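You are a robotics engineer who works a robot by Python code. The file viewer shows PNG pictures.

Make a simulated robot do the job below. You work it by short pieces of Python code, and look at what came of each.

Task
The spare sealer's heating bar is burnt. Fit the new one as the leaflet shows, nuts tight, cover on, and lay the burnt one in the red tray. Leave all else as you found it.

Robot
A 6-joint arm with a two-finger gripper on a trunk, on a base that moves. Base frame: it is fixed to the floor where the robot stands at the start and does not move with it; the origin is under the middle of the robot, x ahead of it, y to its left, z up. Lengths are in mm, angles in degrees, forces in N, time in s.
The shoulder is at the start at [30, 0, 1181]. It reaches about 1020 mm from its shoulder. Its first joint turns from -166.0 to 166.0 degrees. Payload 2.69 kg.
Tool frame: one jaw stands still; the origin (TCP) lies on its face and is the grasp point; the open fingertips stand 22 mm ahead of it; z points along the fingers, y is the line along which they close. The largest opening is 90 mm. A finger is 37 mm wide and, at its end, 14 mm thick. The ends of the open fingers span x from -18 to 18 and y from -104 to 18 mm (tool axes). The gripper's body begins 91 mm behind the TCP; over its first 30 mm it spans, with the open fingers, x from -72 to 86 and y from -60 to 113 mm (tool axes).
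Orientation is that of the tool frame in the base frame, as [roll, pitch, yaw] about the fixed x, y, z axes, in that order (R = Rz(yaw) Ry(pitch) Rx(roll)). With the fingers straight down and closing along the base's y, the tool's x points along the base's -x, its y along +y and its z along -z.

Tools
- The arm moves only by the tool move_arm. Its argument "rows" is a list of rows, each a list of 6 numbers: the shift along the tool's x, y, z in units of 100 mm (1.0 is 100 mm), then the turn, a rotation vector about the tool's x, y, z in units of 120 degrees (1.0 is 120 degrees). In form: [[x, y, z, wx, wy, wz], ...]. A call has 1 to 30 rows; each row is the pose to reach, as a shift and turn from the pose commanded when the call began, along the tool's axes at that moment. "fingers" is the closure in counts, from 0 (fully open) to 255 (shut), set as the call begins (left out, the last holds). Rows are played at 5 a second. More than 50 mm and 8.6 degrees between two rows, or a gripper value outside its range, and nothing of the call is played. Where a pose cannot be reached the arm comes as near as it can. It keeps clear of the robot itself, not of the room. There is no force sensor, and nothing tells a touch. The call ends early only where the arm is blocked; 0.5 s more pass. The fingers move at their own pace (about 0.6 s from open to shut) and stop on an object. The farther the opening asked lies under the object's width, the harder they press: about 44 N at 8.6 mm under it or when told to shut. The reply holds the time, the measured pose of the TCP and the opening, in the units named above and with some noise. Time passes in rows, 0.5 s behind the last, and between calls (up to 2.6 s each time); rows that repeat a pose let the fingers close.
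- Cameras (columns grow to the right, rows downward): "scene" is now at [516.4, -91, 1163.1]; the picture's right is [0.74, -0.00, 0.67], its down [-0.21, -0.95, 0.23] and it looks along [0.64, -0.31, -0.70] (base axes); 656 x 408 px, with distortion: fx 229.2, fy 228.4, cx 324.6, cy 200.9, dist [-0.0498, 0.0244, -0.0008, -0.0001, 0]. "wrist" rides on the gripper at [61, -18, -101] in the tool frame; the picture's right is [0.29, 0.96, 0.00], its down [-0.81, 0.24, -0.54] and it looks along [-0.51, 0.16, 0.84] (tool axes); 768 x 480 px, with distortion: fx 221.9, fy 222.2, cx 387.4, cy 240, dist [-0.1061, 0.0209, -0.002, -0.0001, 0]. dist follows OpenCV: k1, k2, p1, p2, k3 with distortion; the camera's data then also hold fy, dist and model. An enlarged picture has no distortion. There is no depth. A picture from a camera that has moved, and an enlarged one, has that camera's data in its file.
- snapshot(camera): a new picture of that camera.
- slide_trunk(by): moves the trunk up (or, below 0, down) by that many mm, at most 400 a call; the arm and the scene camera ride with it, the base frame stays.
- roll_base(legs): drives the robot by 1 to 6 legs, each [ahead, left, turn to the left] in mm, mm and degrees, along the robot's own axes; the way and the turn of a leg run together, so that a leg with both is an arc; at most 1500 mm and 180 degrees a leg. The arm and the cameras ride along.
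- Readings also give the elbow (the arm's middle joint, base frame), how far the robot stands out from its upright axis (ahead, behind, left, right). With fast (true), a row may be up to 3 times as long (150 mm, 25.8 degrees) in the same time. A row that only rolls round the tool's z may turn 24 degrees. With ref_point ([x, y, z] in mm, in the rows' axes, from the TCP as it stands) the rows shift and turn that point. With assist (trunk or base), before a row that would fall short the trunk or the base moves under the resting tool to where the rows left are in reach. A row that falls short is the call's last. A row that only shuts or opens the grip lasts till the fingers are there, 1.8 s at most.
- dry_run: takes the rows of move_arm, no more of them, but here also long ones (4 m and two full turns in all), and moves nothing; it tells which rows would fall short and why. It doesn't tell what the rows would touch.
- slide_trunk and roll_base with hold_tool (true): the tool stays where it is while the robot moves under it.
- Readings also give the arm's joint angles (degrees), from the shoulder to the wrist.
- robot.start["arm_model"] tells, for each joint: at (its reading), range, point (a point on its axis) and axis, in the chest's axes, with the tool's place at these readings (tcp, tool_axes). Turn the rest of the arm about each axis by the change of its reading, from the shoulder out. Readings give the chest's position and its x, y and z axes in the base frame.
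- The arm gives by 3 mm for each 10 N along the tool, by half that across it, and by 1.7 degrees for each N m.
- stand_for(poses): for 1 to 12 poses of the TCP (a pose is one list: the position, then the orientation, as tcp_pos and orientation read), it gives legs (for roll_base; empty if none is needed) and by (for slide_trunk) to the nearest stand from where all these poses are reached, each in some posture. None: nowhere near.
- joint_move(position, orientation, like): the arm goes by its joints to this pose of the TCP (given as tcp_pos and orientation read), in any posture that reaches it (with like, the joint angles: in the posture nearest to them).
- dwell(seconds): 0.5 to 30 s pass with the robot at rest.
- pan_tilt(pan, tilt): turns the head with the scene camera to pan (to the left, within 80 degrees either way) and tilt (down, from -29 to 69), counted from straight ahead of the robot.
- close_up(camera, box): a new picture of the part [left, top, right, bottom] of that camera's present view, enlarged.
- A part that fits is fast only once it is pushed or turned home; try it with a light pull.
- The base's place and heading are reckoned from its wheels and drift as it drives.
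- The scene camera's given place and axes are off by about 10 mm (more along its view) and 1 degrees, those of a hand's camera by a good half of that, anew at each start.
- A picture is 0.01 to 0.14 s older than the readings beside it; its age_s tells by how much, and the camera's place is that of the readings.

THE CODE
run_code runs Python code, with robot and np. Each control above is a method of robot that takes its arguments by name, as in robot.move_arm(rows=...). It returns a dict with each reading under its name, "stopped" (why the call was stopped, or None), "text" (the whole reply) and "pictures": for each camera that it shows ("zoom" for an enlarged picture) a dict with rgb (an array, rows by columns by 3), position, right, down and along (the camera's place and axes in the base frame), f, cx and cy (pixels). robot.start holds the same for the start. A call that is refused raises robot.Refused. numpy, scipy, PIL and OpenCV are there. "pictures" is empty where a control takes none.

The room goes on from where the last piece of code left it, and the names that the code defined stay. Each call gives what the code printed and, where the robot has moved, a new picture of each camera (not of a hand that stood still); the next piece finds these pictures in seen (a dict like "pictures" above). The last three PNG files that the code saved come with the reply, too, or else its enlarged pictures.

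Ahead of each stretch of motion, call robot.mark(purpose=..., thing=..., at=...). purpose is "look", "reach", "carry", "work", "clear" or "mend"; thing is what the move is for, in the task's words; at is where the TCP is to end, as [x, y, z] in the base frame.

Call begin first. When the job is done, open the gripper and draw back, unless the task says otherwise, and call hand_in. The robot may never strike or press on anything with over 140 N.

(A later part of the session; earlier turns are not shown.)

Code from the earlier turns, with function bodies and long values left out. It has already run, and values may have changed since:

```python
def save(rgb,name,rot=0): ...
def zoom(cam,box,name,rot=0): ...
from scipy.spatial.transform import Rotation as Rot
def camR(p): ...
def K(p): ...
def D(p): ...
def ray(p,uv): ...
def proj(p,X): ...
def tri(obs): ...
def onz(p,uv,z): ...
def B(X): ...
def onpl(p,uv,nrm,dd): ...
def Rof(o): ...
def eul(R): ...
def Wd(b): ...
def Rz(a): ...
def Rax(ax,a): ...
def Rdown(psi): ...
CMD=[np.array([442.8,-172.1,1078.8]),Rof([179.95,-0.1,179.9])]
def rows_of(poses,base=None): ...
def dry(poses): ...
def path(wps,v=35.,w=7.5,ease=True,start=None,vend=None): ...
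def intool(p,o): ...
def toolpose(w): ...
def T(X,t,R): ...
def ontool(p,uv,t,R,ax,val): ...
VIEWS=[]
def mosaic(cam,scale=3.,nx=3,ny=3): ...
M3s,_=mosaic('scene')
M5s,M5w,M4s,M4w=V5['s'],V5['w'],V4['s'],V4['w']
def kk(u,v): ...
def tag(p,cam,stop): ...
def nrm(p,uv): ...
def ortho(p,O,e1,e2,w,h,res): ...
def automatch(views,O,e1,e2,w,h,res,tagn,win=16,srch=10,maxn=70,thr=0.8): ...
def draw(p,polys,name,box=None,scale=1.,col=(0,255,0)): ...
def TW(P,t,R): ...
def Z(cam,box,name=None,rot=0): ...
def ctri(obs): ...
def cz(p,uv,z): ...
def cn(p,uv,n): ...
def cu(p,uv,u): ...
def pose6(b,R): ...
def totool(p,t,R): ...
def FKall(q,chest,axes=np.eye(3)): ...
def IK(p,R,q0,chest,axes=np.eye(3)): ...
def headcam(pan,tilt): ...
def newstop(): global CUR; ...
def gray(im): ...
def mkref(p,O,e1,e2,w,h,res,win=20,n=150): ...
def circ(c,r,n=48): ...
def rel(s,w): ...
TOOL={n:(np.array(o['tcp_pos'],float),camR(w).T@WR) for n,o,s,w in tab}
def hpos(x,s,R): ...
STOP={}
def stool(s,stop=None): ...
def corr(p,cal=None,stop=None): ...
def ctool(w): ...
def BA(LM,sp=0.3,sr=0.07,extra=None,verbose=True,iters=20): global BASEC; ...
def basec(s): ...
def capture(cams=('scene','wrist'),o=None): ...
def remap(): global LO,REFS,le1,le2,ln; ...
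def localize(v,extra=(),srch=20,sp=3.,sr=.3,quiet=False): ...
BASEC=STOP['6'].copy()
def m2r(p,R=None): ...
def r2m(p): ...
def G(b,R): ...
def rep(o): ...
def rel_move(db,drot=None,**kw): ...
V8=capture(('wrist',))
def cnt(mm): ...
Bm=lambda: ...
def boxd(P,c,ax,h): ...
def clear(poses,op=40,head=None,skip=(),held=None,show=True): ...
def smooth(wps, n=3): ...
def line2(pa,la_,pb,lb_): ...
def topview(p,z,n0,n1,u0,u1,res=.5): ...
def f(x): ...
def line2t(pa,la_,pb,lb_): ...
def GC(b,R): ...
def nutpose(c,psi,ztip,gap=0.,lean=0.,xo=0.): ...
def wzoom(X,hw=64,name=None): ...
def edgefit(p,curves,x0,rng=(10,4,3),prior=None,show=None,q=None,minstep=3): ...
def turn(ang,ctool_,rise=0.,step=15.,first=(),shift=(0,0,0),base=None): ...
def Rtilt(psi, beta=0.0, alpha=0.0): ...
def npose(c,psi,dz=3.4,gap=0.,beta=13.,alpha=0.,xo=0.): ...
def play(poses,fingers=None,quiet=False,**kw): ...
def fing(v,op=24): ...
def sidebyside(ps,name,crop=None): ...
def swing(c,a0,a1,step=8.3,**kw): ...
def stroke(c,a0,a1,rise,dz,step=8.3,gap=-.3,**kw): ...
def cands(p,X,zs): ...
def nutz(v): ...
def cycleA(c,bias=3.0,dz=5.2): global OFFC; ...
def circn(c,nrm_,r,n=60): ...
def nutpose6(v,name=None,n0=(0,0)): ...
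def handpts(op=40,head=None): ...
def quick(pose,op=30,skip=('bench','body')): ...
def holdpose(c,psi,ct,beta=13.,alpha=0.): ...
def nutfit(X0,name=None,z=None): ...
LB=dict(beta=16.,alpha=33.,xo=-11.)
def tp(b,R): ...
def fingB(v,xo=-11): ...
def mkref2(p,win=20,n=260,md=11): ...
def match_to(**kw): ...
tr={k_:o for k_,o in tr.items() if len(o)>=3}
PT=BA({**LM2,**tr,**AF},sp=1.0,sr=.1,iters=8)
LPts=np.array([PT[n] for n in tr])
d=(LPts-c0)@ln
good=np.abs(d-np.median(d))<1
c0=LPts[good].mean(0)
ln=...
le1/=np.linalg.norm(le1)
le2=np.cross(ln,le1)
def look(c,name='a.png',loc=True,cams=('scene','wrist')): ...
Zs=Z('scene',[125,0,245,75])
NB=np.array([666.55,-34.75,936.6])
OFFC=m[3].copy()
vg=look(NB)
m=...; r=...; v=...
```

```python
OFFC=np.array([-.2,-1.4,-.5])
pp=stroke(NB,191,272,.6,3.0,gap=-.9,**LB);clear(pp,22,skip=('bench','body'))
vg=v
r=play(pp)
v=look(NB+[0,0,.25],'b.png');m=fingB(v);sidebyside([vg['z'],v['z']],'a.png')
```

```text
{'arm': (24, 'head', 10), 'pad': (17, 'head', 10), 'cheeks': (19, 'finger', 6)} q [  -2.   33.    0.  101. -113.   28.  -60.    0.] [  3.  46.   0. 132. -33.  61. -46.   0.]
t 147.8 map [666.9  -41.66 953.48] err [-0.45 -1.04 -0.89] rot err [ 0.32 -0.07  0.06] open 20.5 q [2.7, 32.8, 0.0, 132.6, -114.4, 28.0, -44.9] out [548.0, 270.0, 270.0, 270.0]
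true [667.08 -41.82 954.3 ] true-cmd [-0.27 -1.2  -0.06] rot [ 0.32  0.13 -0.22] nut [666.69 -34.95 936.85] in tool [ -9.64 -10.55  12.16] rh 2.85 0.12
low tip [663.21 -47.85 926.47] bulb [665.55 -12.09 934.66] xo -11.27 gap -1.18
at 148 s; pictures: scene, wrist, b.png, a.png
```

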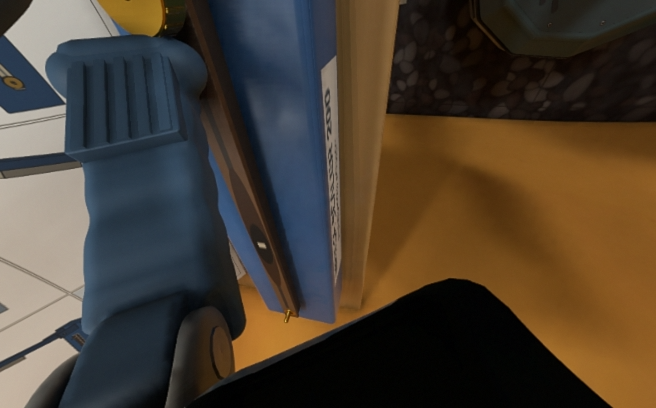

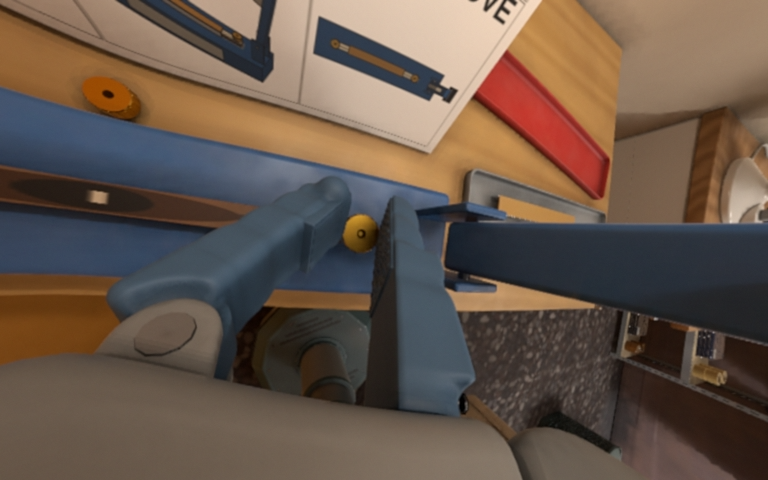

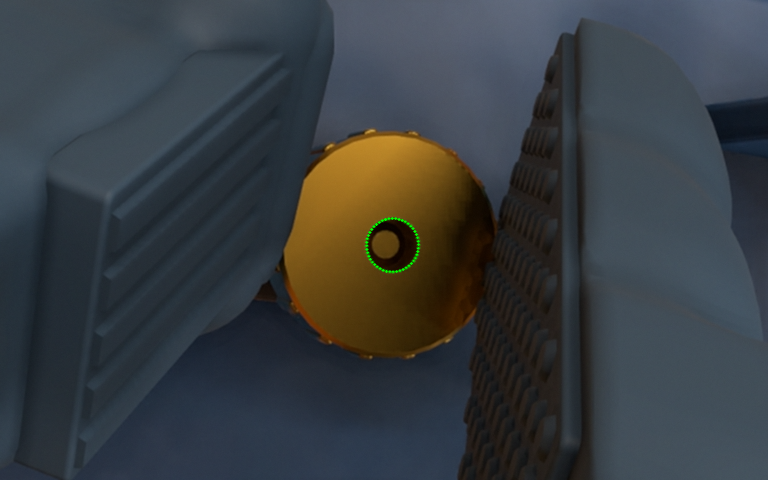

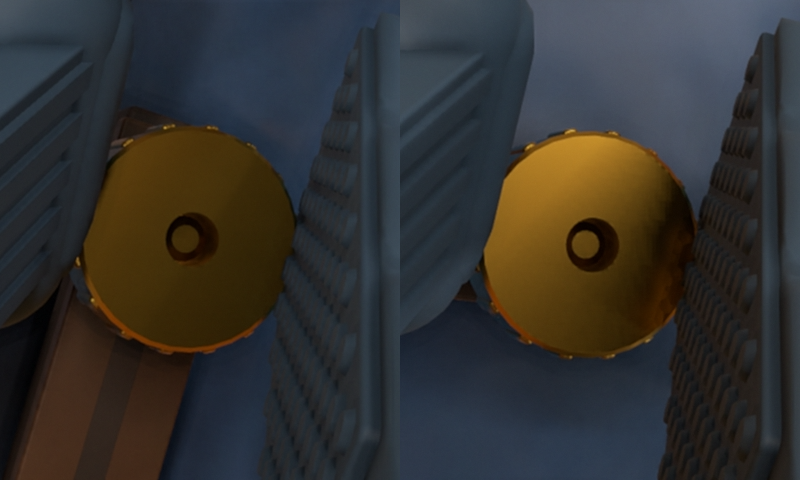

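```python
TURNB=[112.]
B0,B1=156,276
def zstereo(v,name=None):
    """nut height from the head's view, along the wrist camera's line of sight"""
    q=corr(v['z']);o=q['position'];d=v['nut']-o;d=d/-d[2]
    u=proj(corr(v['s']),[v['nut']])[0];sc=robot.snapshot(camera='scene')['pictures']['scene']|dict(cam='scene',stop=v['name'])
    u=proj(corr(sc),[v['nut']])[0];p=Z('scene',[max(0,u[0]-55),0,max(0,u[0]-55)+120,75])
    x,e,n=edgefit(p,lambda x:[circ(v['nut']-d*x[0],11.5,120),circ(v['nut']-d*x[0],2.8,40)],[0.],rng=(7,4,3),show=name);return round(v['nut'][2]+x[0],2),round(e,2),n
def cycleB(bias=0.,a_from=B1):
    global OFFC,NB
    c=np.array([NB[0],NB[1],936.6+.8*TURNB[0]/360]);dz=min(max(c[2]-933.6,3.3),5.2)
    OFFC=np.array([-.4,-1.4,-.4])
    robot.mark(purpose='reach',thing='nut at the hinge end',at=list(npose(c,B0,dz,0,**LB)[0]))
    pp=[npose(c,a_from,dz-1.2,.3,**LB),npose(c,a_from-3,dz-2.5,2.5,**LB)]+swing(c,a_from-3,B0+9,dz=dz-2.5,gap=2.8,**LB)+[npose(c,B0+2.5,dz-.8,1.8,**LB),npose(c,B0,dz,.8,**LB)]
    r=play(pp,fingers=cnt(32.5),quiet=True)
    if r['stopped']: return None
    v=look(c,None);xo,gap,d,off=fingB(v);print('z',zstereo(v,'a.png'),c[2])
    c=B(v['nut']);NB[:2]=c[:2]
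    if abs(xo+11)>3.5 or gap>4 or abs(d-dz)>3: print('check');return None
    robot.mark(purpose='work',thing='nut at the hinge end',at=list(npose(c,B1,dz,0,**LB)[0]))
    OFFC=off.copy();p1=npose(c,B0,dz,-.3,**LB)
    if d<2.6 or gap>2.2: play([p1],quiet=True)
    OFFC=.5*off+.5*np.array([-.3,-1.4,-.3])
    r=play([p1,p1]+stroke(c,B0,B1,.27+bias,dz,gap=-.9,**LB),fingers=cnt(13),quiet=True);print('open',r['opening'])
    if r['stopped'] or r['opening']<19: return None
    TURNB[0]+=B1-B0
    v=look(c+[0,0,.27],'b.png');fingB(v);print('turned',TURNB[0]);return v
NB[:2]=[666.65,-34.95]
v=cycleB(a_from=272)
if v: v=cycleB()
```

```text
true [658.47 -31.8  953.  ] true-cmd [-0.1  -1.64 -0.62] rot [ 0.09 -0.05 -0.04] nut [666.52 -34.76 936.85] in tool [ -9.25 -11.88  10.38] rh 2.82 0.2
low tip [654.59 -25.63 925.19] bulb [685.67 -43.62 933.4 ] xo -10.88 gap 0.18
z (np.float64(937.15), 2.12, 60) 936.848888888889
open 22.5
true [668.25 -42.5  954.61] true-cmd [ 0.41 -1.98  0.67] rot [ 0.35  0.52 -0.06] nut [666.97 -35.12 937.12] in tool [ -9.86 -11.07  11.93] rh 2.86 0.04
low tip [664.65 -48.78 926.79] bulb [664.27 -12.96 934.9 ] xo -11.47 gap -0.65
turned 232.0
true [658.62 -30.91 952.59] true-cmd [ 0.22 -0.96 -1.08] rot [-0.06 -0.16  0.  ] nut [666.81 -34.41 937.12] in tool [ -8.55 -12.09   9.98] rh 2.83 0.19
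low tip [654.78 -24.82 924.76] bulb [685.62 -43.3  933.46] xo -10.18 gap 0.37
z (np.float64(937.61), 1.66, 66) 937.1155555555556
open 20.7
true [666.86 -42.13 953.33] true-cmd [-1.11 -1.57 -0.89] rot [ 0.2  -0.19  0.06] nut [666.55 -34.96 937.39] in tool [ -8.37 -10.59  11.12] rh 2.82 0.11
low tip [663.62 -48.49 925.49] bulb [664.28 -12.53 934.3 ] xo -10.02 gap -1.13
turned 352.0
at 164 s; pictures: scene, wrist, a.png, b.png
```

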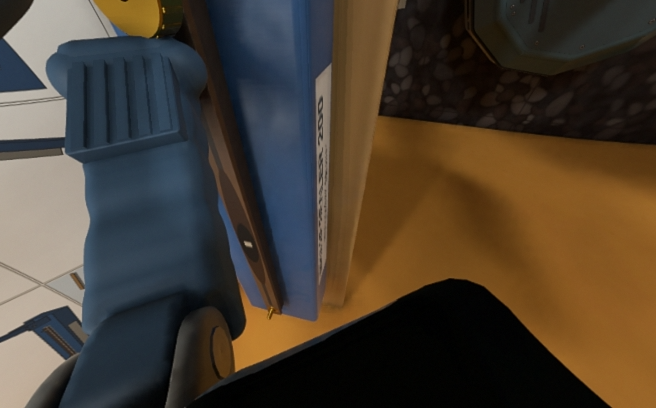

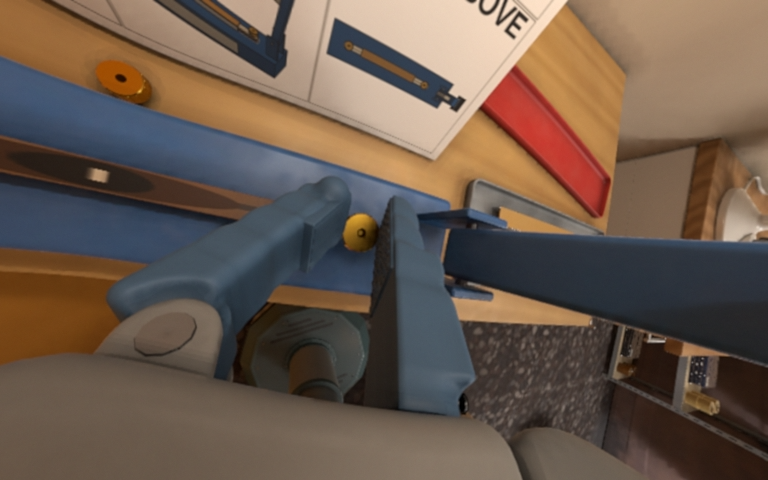

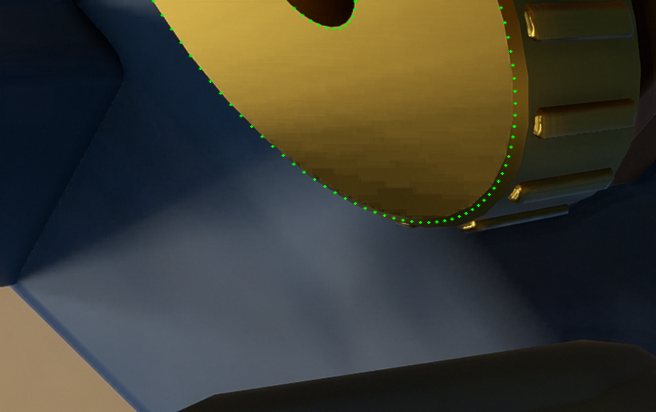

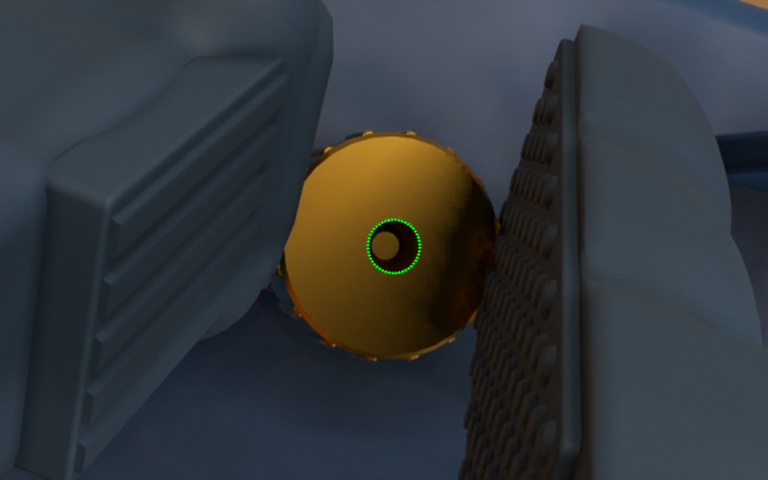

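```python
for i in range(4):
    v=cycleB()
    if v is None: break
```

```text
true [658.59 -32.12 953.36] true-cmd [-0.04 -2.55 -0.3 ] rot [ 0.26 -0.03  0.07] nut [666.56 -34.91 937.38] in tool [ -9.21 -11.71  10.23] rh 2.83 0.14
low tip [654.68 -25.88 925.58] bulb [685.79 -43.87 933.74] xo -10.84 gap 0.01
z (np.float64(937.42), 2.5, 59) 937.3822222222223
open 20.4
true [669.21 -41.65 954.9 ] true-cmd [ 1.36 -1.33  1.06] rot [ 0.18  0.19 -0.2 ] nut [666.81 -34.89 937.65] in tool [-10.8  -10.39  11.16] rh 2.85 0.15
low tip [665.76 -48.   927.08] bulb [664.61 -12.24 934.57] xo -12.43 gap -1.33
turned 472.0
true [658.2  -32.34 953.26] true-cmd [-0.11 -2.3  -0.41] rot [-0.1   0.06  0.21] nut [666.48 -35.05 937.65] in tool [ -9.24 -11.81   9.72] rh 2.83 0.21
low tip [654.24 -26.28 925.44] bulb [685.41 -44.11 933.65] xo -10.88 gap 0.11
z (np.float64(937.93), 2.95, 58) 937.6488888888889
open 20.5
true [669.85 -41.92 954.7 ] true-cmd [ 2.03 -1.26  0.81] rot [ 0.29  0.02 -0.34] nut [666.82 -34.95 937.92] in tool [-11.12 -10.41  10.36] rh 2.86 0.12
low tip [666.46 -48.21 926.86] bulb [665.11 -12.48 934.23] xo -12.75 gap -1.31
turned 592.0
true [658.12 -32.03 953.44] true-cmd [-0.06 -1.88 -0.22] rot [-0.15 -0.15  0.25] nut [666.5  -34.95 937.92] in tool [ -9.08 -11.93   9.74] rh 2.83 0.18
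low tip [654.26 -26.   925.6 ] bulb [685.36 -43.93 934.03] xo -10.72 gap 0.21
z (np.float64(937.97), 1.97, 47) 937.9155555555556
open 22.3
true [668.74 -42.75 954.16] true-cmd [ 0.93 -1.92  0.36] rot [ 0.36 -0.37 -0.19] nut [666.67 -34.98 938.19] in tool [ -9.88 -11.04  10.02] rh 2.85 0.17
low tip [665.56 -49.01 926.29] bulb [665.08 -13.2  934.37] xo -11.53 gap -0.69
turned 712.0
true [657.91 -33.16 953.  ] true-cmd [-0.23 -3.13 -0.67] rot [ 0.39 -0.01  0.04] nut [666.3  -35.63 938.18] in tool [ -8.95 -11.64   8.98] rh 2.85 0.19
low tip [654.   -26.86 925.23] bulb [685.   -45.09 933.49] xo -10.57 gap -0.06
z (np.float64(938.83), 1.94, 39) 938.1822222222222
open 20.8
true [667.54 -42.08 954.48] true-cmd [-0.17 -1.13  0.46] rot [0.29 0.52 0.08] nut [666.96 -34.91 938.45] in tool [ -8.49 -10.58  11.17] rh 2.87 0.16
low tip [663.95 -48.39 926.67] bulb [664.63 -12.45 935.48] xo -10.1 gap -1.14
turned 832.0
at 197 s; pictures: scene, wrist, a.png, b.png
```

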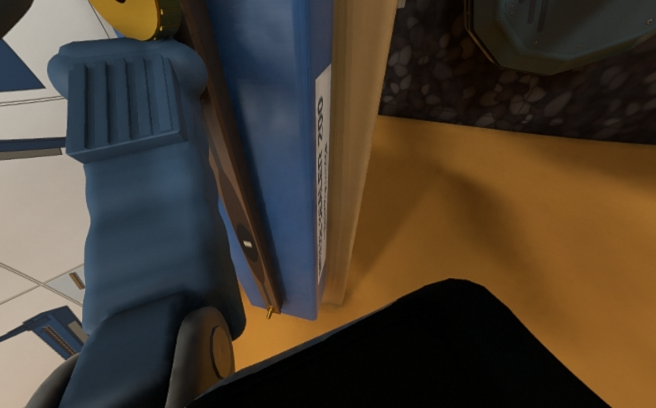

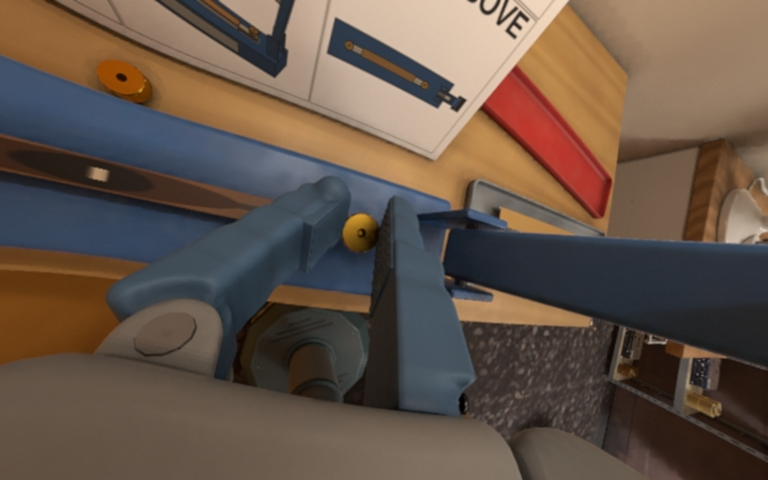

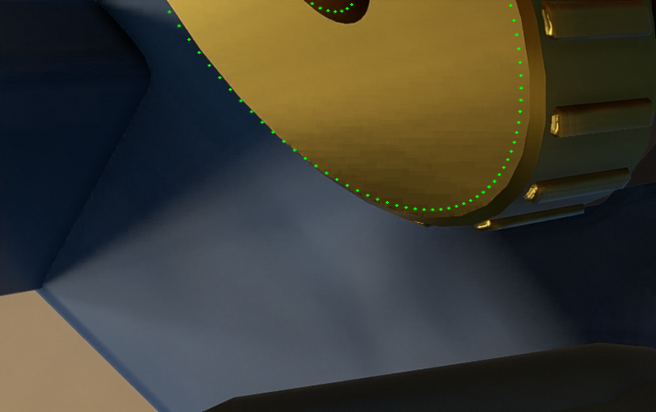

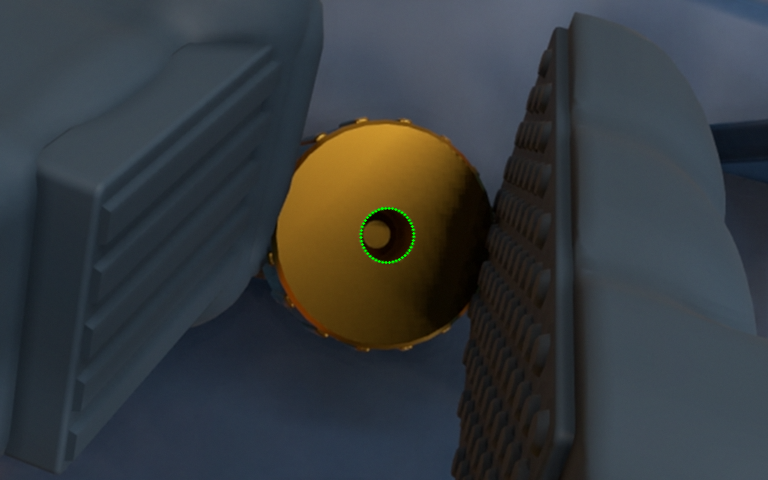

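```python
for i in range(4):
    v=cycleB()
    if v is None: break
```

```text
true [657.85 -32.11 953.65] true-cmd [-0.03 -1.43 -0.01] rot [-0.31 -0.18 -0.13] nut [666.56 -34.37 938.45] in tool [ -9.61 -11.74   9.05] rh 2.84 0.17
low tip [654.04 -26.13 925.8 ] bulb [685.2  -43.83 934.  ] xo -11.25 gap 0.02
z (np.float64(938.25), 0.74, 63) 938.4488888888889
open 20.9
true [669.47 -41.97 955.39] true-cmd [ 1.6  -1.36  1.7 ] rot [ 0.4   0.24 -0.45] nut [666.99 -34.97 938.72] in tool [-10.57 -10.42  10.63] rh 2.88 0.21
low tip [665.96 -48.19 927.55] bulb [665.18 -12.44 935.3 ] xo -12.19 gap -1.31
turned 952.0
true [658.01 -32.21 953.75] true-cmd [-0.07 -2.82  0.08] rot [ 0.15 -0.18  0.12] nut [666.52 -34.95 938.72] in tool [ -8.94 -11.88   9.23] rh 2.85 0.18
low tip [654.17 -26.03 925.94] bulb [685.18 -44.18 934.38] xo -10.56 gap 0.17
z (np.float64(939.09), 2.48, 61) 938.7155555555556
open 22.8
true [668.43 -42.56 954.75] true-cmd [ 0.56 -2.    1.11] rot [ 0.31  0.46 -0.21] nut [666.99 -34.88 938.99] in tool [ -9.07 -10.96  10.35] rh 2.88 0.19
low tip [664.84 -48.84 926.94] bulb [665.2  -12.96 935.44] xo -10.69 gap -0.76
turned 1072.0
true [657.76 -32.06 953.39] true-cmd [-0.27 -2.09 -0.46] rot [ 0.03 -0.09 -0.38] nut [666.56 -34.55 938.98] in tool [ -8.98 -11.8    8.43] rh 2.85 0.19
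low tip [653.93 -25.91 925.57] bulb [684.81 -44.27 933.97] xo -10.62 gap 0.09
z (np.float64(939.06), 2.21, 65) 938.9822222222223
open 20.9
true [666.64 -42.22 954.18] true-cmd [-1.36 -1.68  0.08] rot [ 0.23  0.22 -0.14] nut [666.82 -34.79 939.25] in tool [ -7.32 -10.63  10.56] rh 2.85 0.19
low tip [663.18 -48.55 926.36] bulb [664.92 -12.51 935.76] xo -8.94 gap -1.08
turned 1192.0
true [658.46 -31.13 952.53] true-cmd [ 0.4  -1.57 -1.59] rot [ 0.32 -0.16 -0.02] nut [666.64 -34.62 939.25] in tool [ -7.28 -11.6    8.23] rh 2.85 0.2
low tip [654.63 -24.86 924.74] bulb [685.02 -44.39 934.01] xo -8.9 gap -0.1
z (np.float64(939.65), 0.76, 66) 939.2488888888889
open 21.0
true [669.21 -42.2  954.49] true-cmd [ 1.47 -1.32 -0.43] rot [ 0.21 -0.05 -0.48] nut [666.82 -34.8  939.52] in tool [ -9.59 -10.47   9.13] rh 2.86 0.23
low tip [665.84 -48.52 926.66] bulb [665.85 -12.66 934.81] xo -11.23 gap -1.25
turned 1312.0
at 230 s; pictures: scene, wrist, a.png, b.png
```

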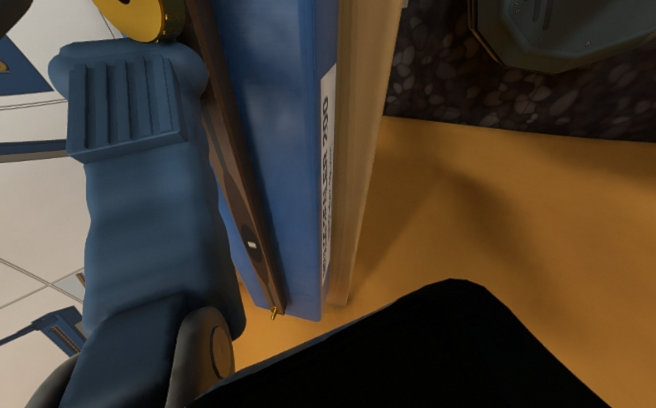

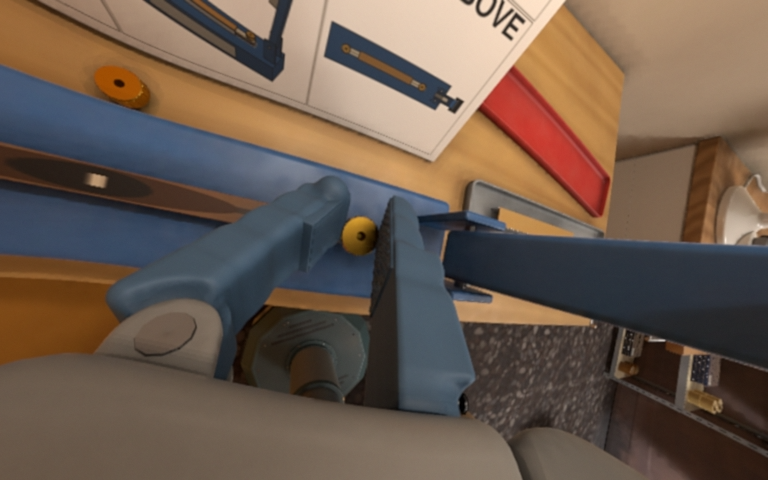

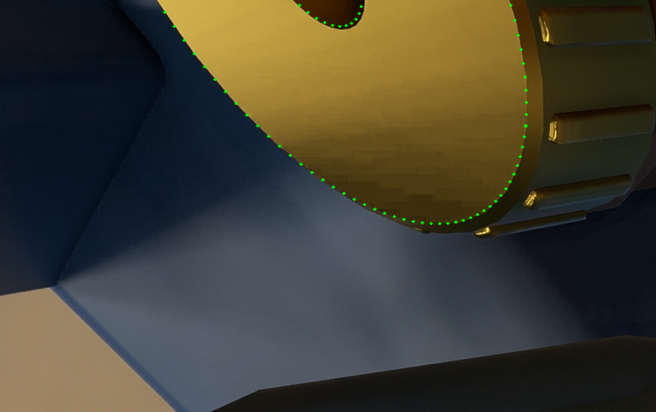

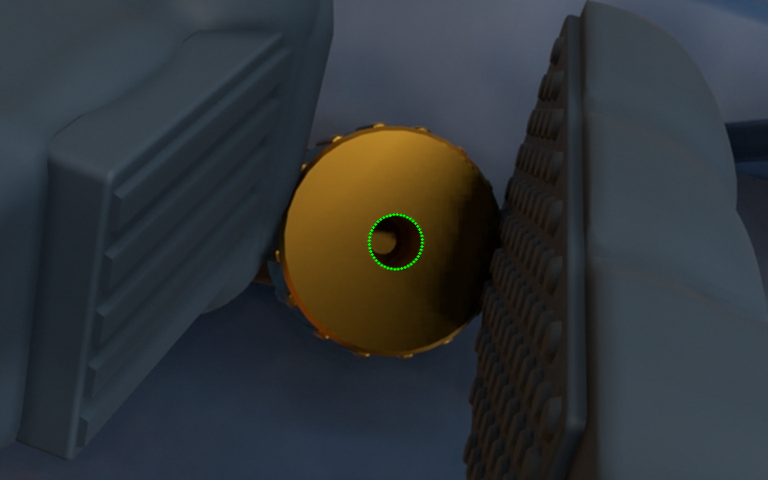

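```python
LB['xo']=-8.5
def headz(v,name='c.png'):
    q=corr(v['z']);o=q['position'];d=v['nut']-o;d=d/-d[2]
    p=Z('scene',[100,0,220,75]);best=None
    for z0 in (0,1.5,3):
        x,e,n=edgefit(p,lambda x:[circ(v['nut']-d*x[0],11.5,120),circ(v['nut']-d*x[0],2.8,40)],[z0],rng=(9,5,3),show=None);print(round(v['nut'][2]+x[0],2),round(e,2),n)
    draw(p,[circ(v['nut'],11.5),(circ(v['nut']-d*3,11.5),(255,0,0))],name)
v=cycleB(3.0);headz(v)
```

```text
true [658.37 -29.49 951.46] true-cmd [-0.62 -1.76 -1.56] rot [0.24 0.03 0.08] nut [666.27 -34.59 939.52] in tool [ -5.23 -11.94   7.82] rh 2.85 0.2
low tip [654.43 -23.26 923.67] bulb [684.2  -44.3  933.97] xo -6.85 gap 0.24
z (np.float64(939.59), 2.35, 39) 939.5155555555556
check
Traceback (most recent call last):
  File "code92", line 8, in <module>
    v=cycleB(3.0);headz(v)
                  ~~~~~^^^
  File "code92", line 3, in headz
    q=corr(v['z']);o=q['position'];d=v['nut']-o;d=d/-d[2]
           ~^^^^^
TypeError: 'NoneType' object is not subscriptable
at 234 s; pictures: scene, wrist, a.png
```

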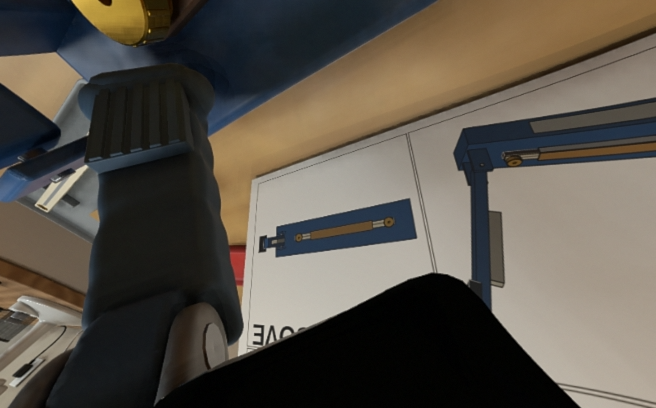

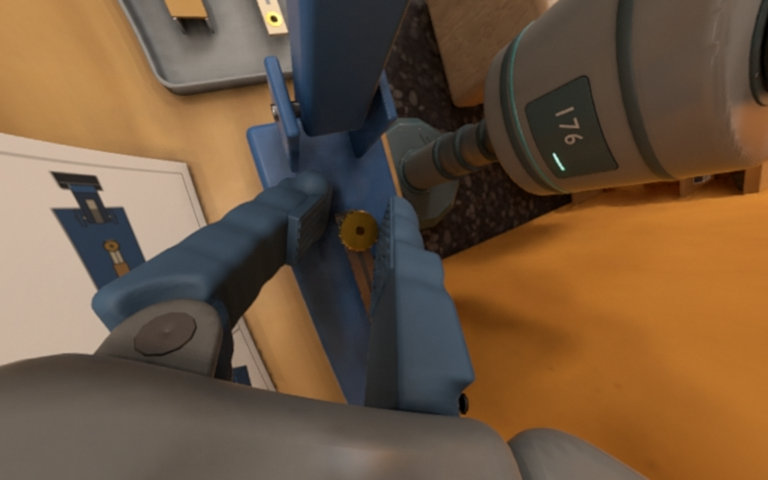

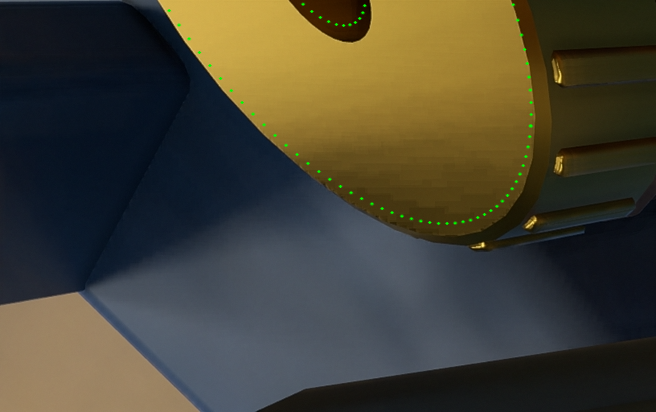

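```python
rv=np.array([Rot.from_matrix((camR(vv['s'])@TOOL[vv['name']][1])@(camR(VIEWS[-1]['s'])@TOOL[VIEWS[-1]['name']][1]).T).as_rotvec(degrees=True) for vv in VIEWS[-22:] if 's' in vv]);print(rv.std(0))
def strokeB(v,bias):
    global OFFC
    xo,gap,d,off=fingB(v);c=B(v['nut']);dz=min(max(c[2]-933.6,3.3),5.2)
    robot.mark(purpose='work',thing='nut at the hinge end',at=list(npose(c,B1,dz,0,**LB)[0]))
    OFFC=.5*off+.5*np.array([-.3,-1.4,-.3]);p1=npose(c,B0,dz,-.3,**LB)
    r=play([p1,p1]+stroke(c,B0,B1,.27+bias,dz,gap=-.9,**LB),fingers=cnt(13),quiet=True);print('open',r['opening'])
    TURNB[0]+=B1-B0
    v=look(c+[0,0,.27],'b.png');fingB(v);print('turned',TURNB[0]);return v
v=strokeB(VIEWS[-1],3.5);headz(v)
```

```text
[0.06 0.05 0.05]
low tip [654.43 -23.26 923.67] bulb [684.2  -44.3  933.97] xo -6.85 gap 0.24
open 22.4
true [666.47 -42.9  957.87] true-cmd [ 0.66 -1.93  0.55] rot [ 0.07 -0.17 -0.04] nut [667.46 -36.02 939.79] in tool [ -8.47 -10.89  13.6 ] rh 2.93 0.14
low tip [663.2  -49.31 930.04] bulb [663.84 -13.34 938.72] xo -10.11 gap -0.82
turned 1432.0
939.81 2.87 11
940.99 1.36 9
942.14 2.53 6
at 239 s; pictures: scene, wrist, b.png, c.png
```

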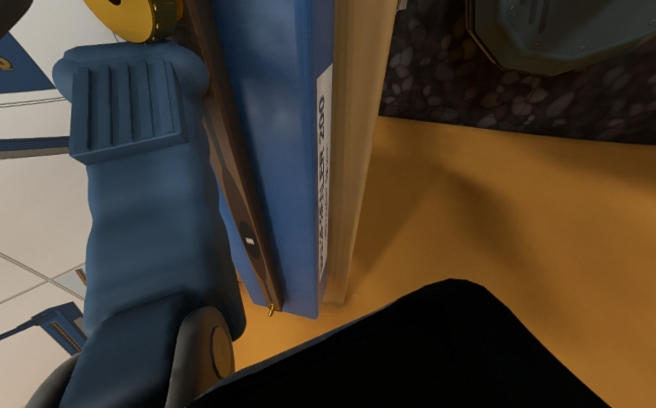

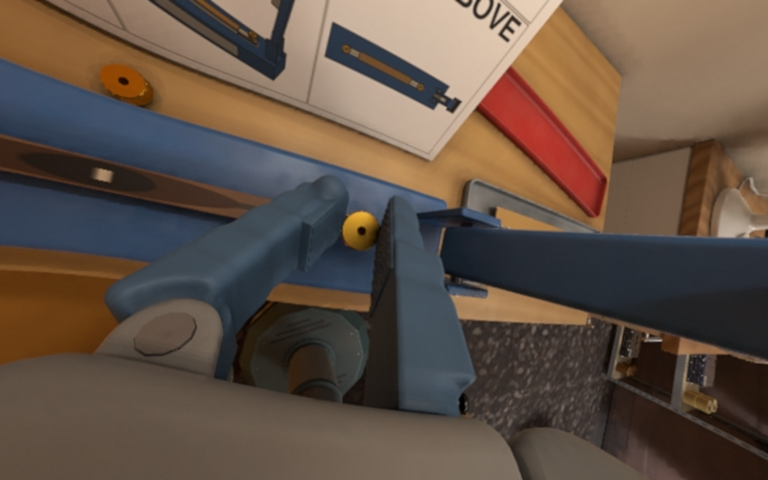

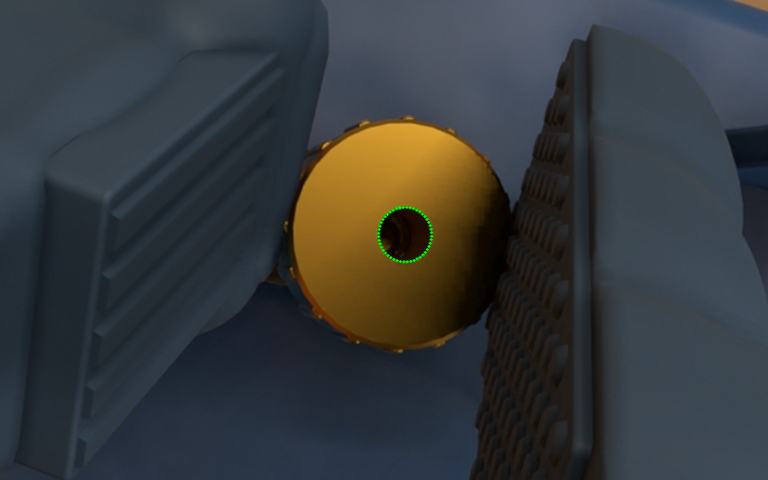

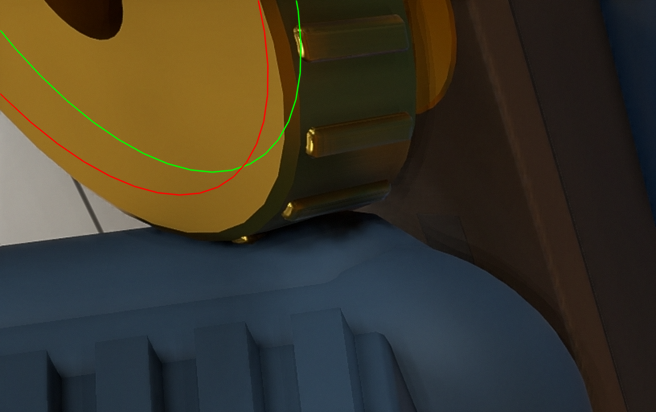

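```python
def nutsize(v,name=None,z0=None):
    X0=v['nut'].copy()
    q=corr(v['z']);o=q['position'];d=X0-o;d=d/-d[2];res=[]
    for dz in np.arange(-3,7.1,1.):
        x,e,n=edgefit(v['z'],lambda x:[circ(x[:3],2.8,40),circ(x[:3],11.5,80),circ(x[:3]-[0,0,.5],12.,80)],X0-d*dz,rng=(2,1.5));res.append((round(e,2),x))
    res.sort(key=lambda a:a[0]);x=res[0][1]
    if name: draw(v['z'],[circ(x,2.8),circ(x,11.5)],name,[230,80,560,400],2)
    t,R=ctool(v['w']);print('size fit',[(e,round(x_[2],1)) for e,x_ in res[:4]],B(x),'in tool',T(x,t,R));return x,T(x,t,R)
_=nutsize(VIEWS[-3]);X,CTB=nutsize(v,'a.png')
cB=B(X);OFFC=np.array([.6,-1.8,.3])
PKB=np.array([695,30,921.6])
robot.mark(purpose='carry',thing='nut from the hinge end',at=list(holdpose(PKB,270,CTB,16,33)[0]))
wp=[rel_move([0,0,4]),rel_move([0,0,10]),rel_move([2,6,17]),holdpose([690,18,958],271,CTB,16,33),holdpose([696,30,948],270,CTB,16,33),holdpose([696,30,934],270,CTB,16,33)]
pp=wp[:2]+path(wp[2:],v=14,start=wp[1]);clear(pp,22,skip=('bench',))
r=play(pp)
v=look(np.array([696,30,934.]),'b.png');X,_=nutsize(v);fingB(v)
Z('wrist',[230,120,500,320],'c.png');
```

```text
size fit [(0.29, np.float64(941.2)), (0.33, np.float64(940.8)), (0.35, np.float64(941.0)), (0.36, np.float64(941.3))] [666.79 -34.34 941.21] in tool [ -8.66 -10.52   7.65]
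size fit [(0.29, np.float64(944.5)), (0.33, np.float64(944.2)), (0.33, np.float64(944.4)), (0.33, np.float64(944.7))] [667.23 -34.74 944.55] in tool [ -5.95 -11.03   9.36]
{'arm': (22, 'head', 0), 'pad': (16, 'head', 0), 'cheeks': (20, 'finger', 1), 'body': (18, 'jaw', 10)} q [  -4.   30.    0.  122. -119.   26.  -61.    0.] [  4.  38.   0. 134. -92.  29. -45.   0.]
t 241.5 map [695.07  20.71 944.24] err [ 1.23 -3.07 -2.79] rot err [ 0.23 -0.08 -0.1 ] open 22.4 q [-4.0, 37.4, 0.0, 122.9, -95.4, 29.2, -57.0] out [600.0, 270.0, 270.0, 270.0]
true [694.25  20.25 945.79] true-cmd [ 0.41 -3.53 -1.25] rot [ 0.22  0.07 -0.03] nut [695.81  28.7  934.  ] in tool [ -5.12 -11.05   8.03] rh 2.79 0.18
size fit [(0.28, np.float64(932.7)), (0.32, np.float64(932.5)), (0.33, np.float64(932.8)), (0.34, np.float64(932.6))] [695.81  28.37 932.73] in tool [ -5.82 -11.02   9.14]
low tip [690.22  14.29 917.96] bulb [697.47  49.97 928.54] xo -6.75 gap -0.66
at 241 s; pictures: scene, wrist, a.png, b.png, c.png
```

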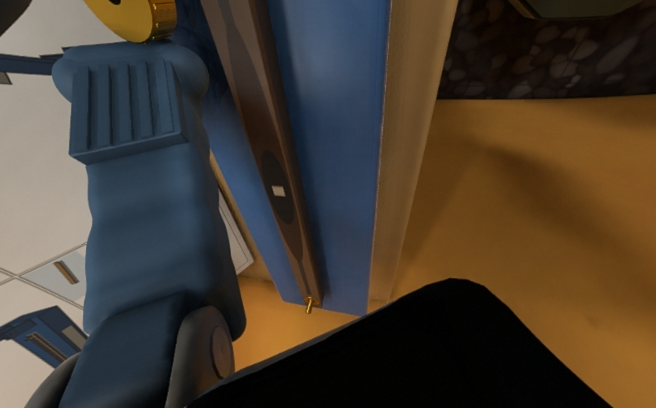

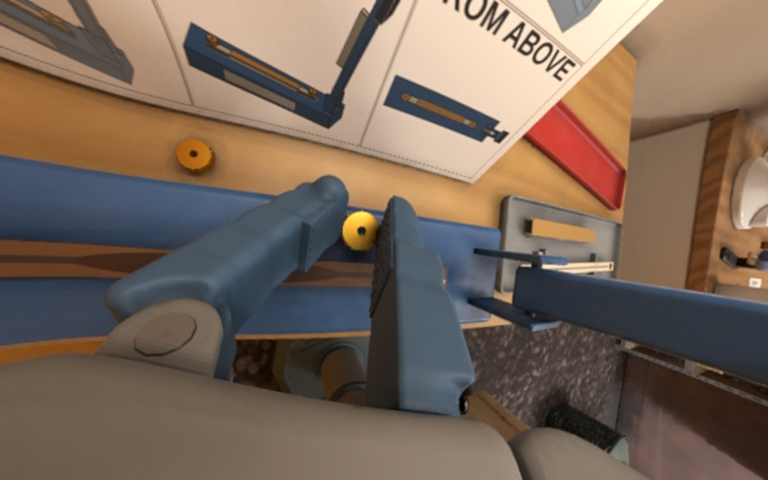

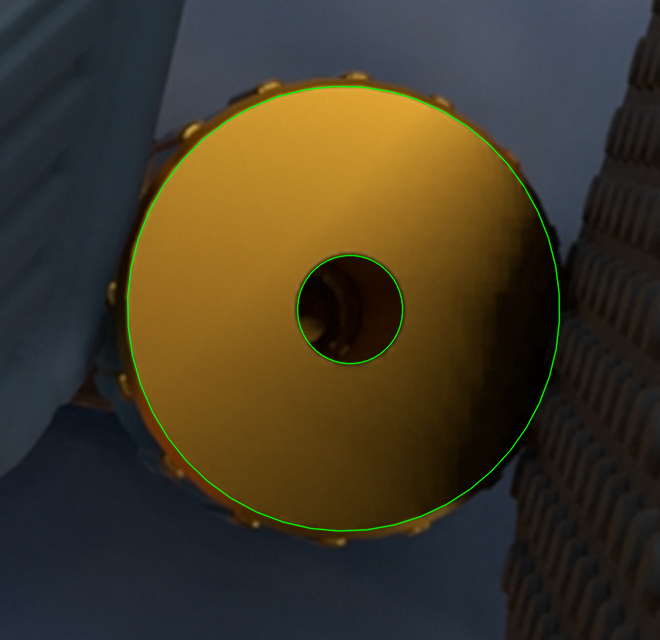

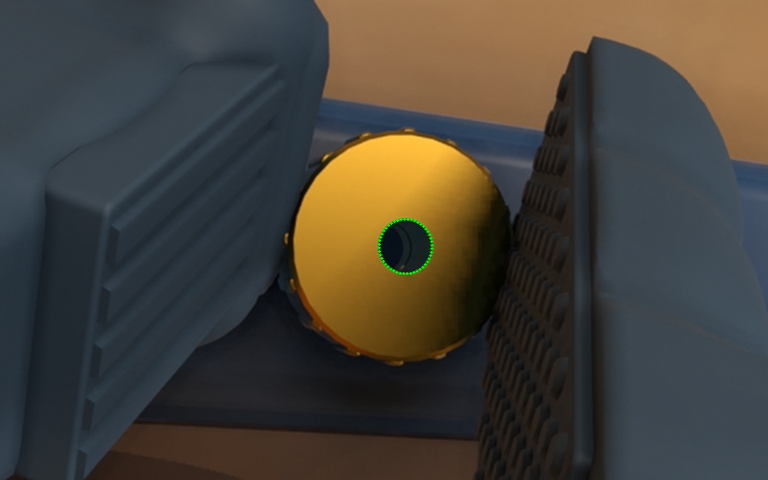

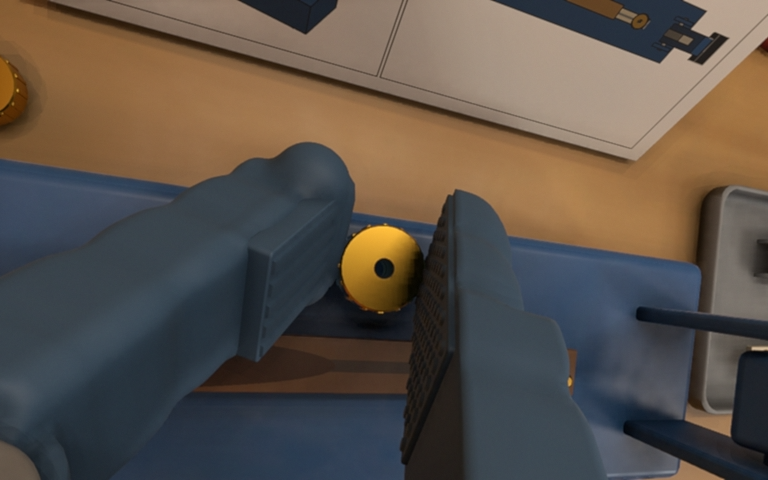

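```python
r=play([rel_move([-.5,0,-4]),rel_move([-1,0,-7.5]),rel_move([-1,0,-9.3])])
v=look(np.array([695,28.5,923.]),'a.png',cams=('wrist',));fingB(v)
robot.mark(purpose='clear',thing='nut from the hinge end',at=list(rel_move([0,0,40])[0]))
r=play([rel_move([0,0,.3]),rel_move([0,-1.3,1.2])],fingers=cnt(29))
v=look(np.array([695,28.5,921.6]),'b.png',cams=('wrist',));fingB(v);PARKB=B(v['nut'])
Z('wrist',[230,120,500,320],'c.png');
```

```text
t 242.3 map [693.18  22.7  936.24] err [ 0.35 -1.07 -1.49] rot err [ 0.06  0.02 -0.01] open 22.4 q [-4.1, 38.5, 0.0, 122.9, -97.2, 29.4, -54.8] out [599.0, 270.0, 270.0, 270.0]
true [693.4   21.26 937.11] true-cmd [ 0.56 -2.52 -0.62] rot [ 0.15  0.04 -0.08] nut [694.99  29.05 923.  ] in tool [ -6.36 -10.97  10.08] rh 2.83 0.12
low tip [689.38  15.27 909.28] bulb [695.6   50.96 919.16] xo -7.99 gap -0.75
t 243.4 map [694.07  20.25 938.54] err [ 1.23 -2.22 -0.39] rot err [0.48 0.12 0.07] open 29.2 q [-3.9, 38.2, 0.0, 123.1, -97.4, 29.0, -54.8] out [602.0, 270.0, 270.0, 270.0]
true [692.58  20.02 938.71] true-cmd [-0.26 -2.45 -0.22] rot [0.44 0.12 0.01] nut [694.7   28.73 921.6 ] in tool [ -7.54 -12.54  12.61] rh 2.84 0.05
low tip [688.52  14.17 910.86] bulb [693.73  49.82 920.27] xo -9.17 gap 0.81
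at 243 s; pictures: scene, wrist, a.png, b.png, c.png
```

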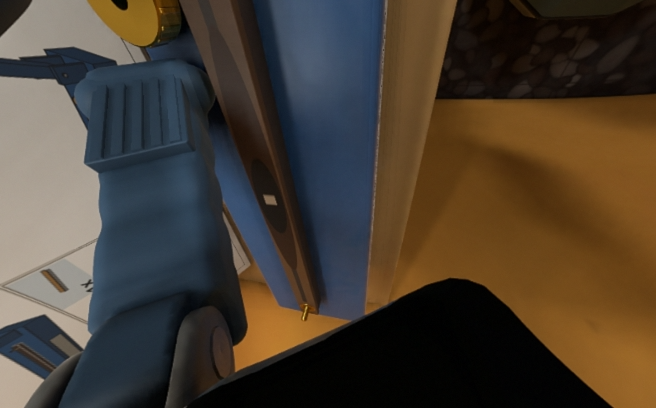

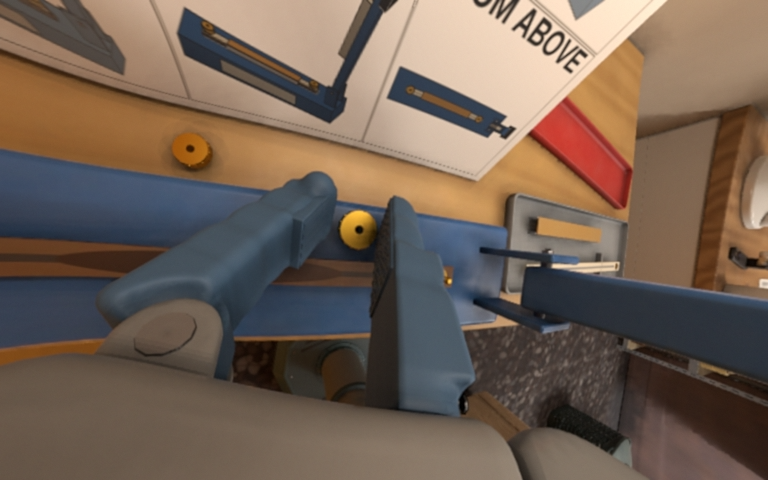

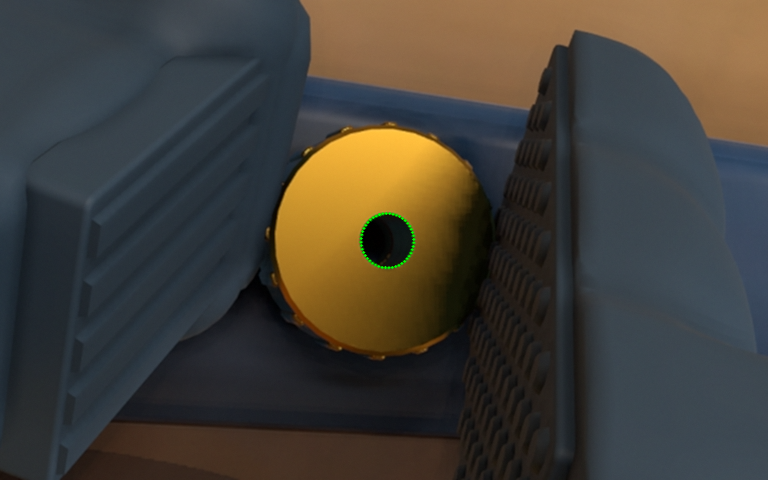

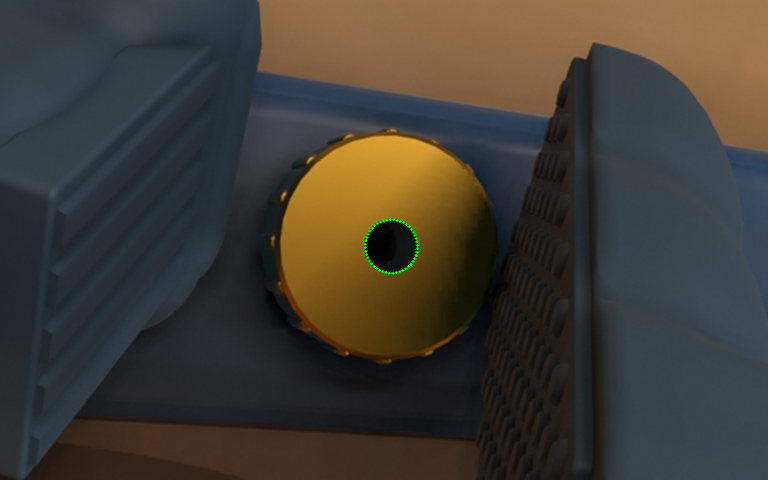

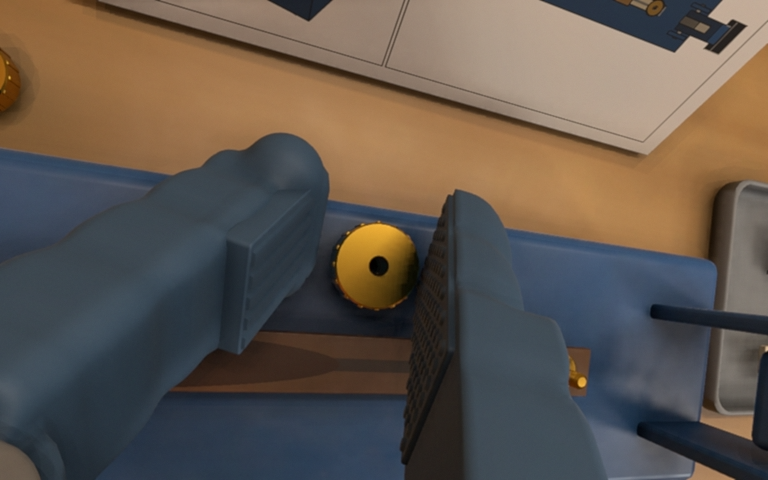

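```python
def barpose(c,psi,dz,gap,beta=13.,w=15.8):
    """c: centre of the bar's top; dz: fixed fingertip this far under the bar's top"""
    R=Rtilt(psi,beta,0);Rb=Bm()@R;c=np.array(c,float);y=Rb[:,1];x=Rb[:,0];h=np.array([y[0],y[1],0]);h/=np.linalg.norm(h)
    A=np.array([y,x,[0,0,1.]]);b=[(c+h*w/2)@y+gap,c@x,c[2]-dz-22*Rb[2,2]]
    return GC(np.linalg.solve(A,b),R)
BARC=np.array([666.8,95.5,923.4]);OFFC=np.array([.2,-1.8,-.5])
robot.mark(purpose='reach',thing='burnt heating bar',at=list(barpose(BARC,180,11,0)[0]))
wp=[rel_move([0,0,22]),GC([685,45,985],Rtilt(255,15,26)),GC([665,90,985],Rtilt(200,13,6)),barpose(BARC,180,-25,4),barpose(BARC,180,-8,4)]
pp=[rel_move([0,0,5])]+path(smooth(wp,2)[1:],v=25,w=8,start=rel_move([0,0,5]));print(len(pp));clear(pp,30,skip=('bench',))
r=play(pp)
def view(cams=('wrist',),loc=True):
    v=capture(cams);s=v['name']; STOP[s][:3]=.5*(r2m(CMD[0])+Wd(OFFC)-TOOL[s][0])+.5*STOP[s][:3]
    if loc: localize(v,sr=.15)
    t,R=ctool(v['w']);v['off']=B(t-r2m(CMD[0]));print('true',B(t),'true-cmd',v['off'],'rot',B(Rot.from_matrix(R@(Rot.from_rotvec(np.radians(BASEC[3:])).as_matrix()@CMD[1]).T).as_rotvec(degrees=True)));return v
v=view()
def seg(a,b,n=60): return np.array([Wd(x) for x in np.linspace(a,b,n)])
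def barlines(x,z=923.4,u0=20,u1=200): 
    return [seg([x[0]+s*x[2]/2+x[1]*(u0-95)/130,u0,z],[x[0]+s*x[2]/2+x[1]*(u1-95)/130,u1,z]) for s in (-1,1)]
Zb=Z('wrist',[240,0,520,350])
x,e,n=edgefit(Zb,lambda x:barlines(x,u0=10,u1=110),[666.8,0,15.8],rng=(6,3),show='a.png');print(x,e,n)
wzoom(Wd([666.7,226,926]),50,'b.png');
```

```text
16
{'body': (12, 'jaw', 0)} q [ -7.  35.   0.  95. -95.  29. -88.   0.] [  2.  44.   0. 123.   6.  57. -57.   0.]
t 247.0 map [661.02  95.85 952.83] err [-0.37 -1.45 -0.51] rot err [-0.02  0.02  0.14] open 29.2 q [1.9, 43.1, 0.0, 97.2, 6.1, 51.6, -72.4] out [663.0, 270.0, 270.0, 270.0]
loc 68 25 med 0.18 dpos [-1.39  0.49 -1.53] drot [0.02 0.03 0.03] vs base [-0.27 -0.22 -1.06] [0.04 0.01 0.04] sd [0.11 0.29 0.37 0.11 0.12 0.08]
true [660.76  95.64 951.77] true-cmd [-0.63 -1.66 -1.57] rot [-0.08 -0.03  0.1 ]
[666.9   -0.28  15.97] 0.27651525331216553 120
at 247 s; pictures: scene, wrist, a.png, b.png
```

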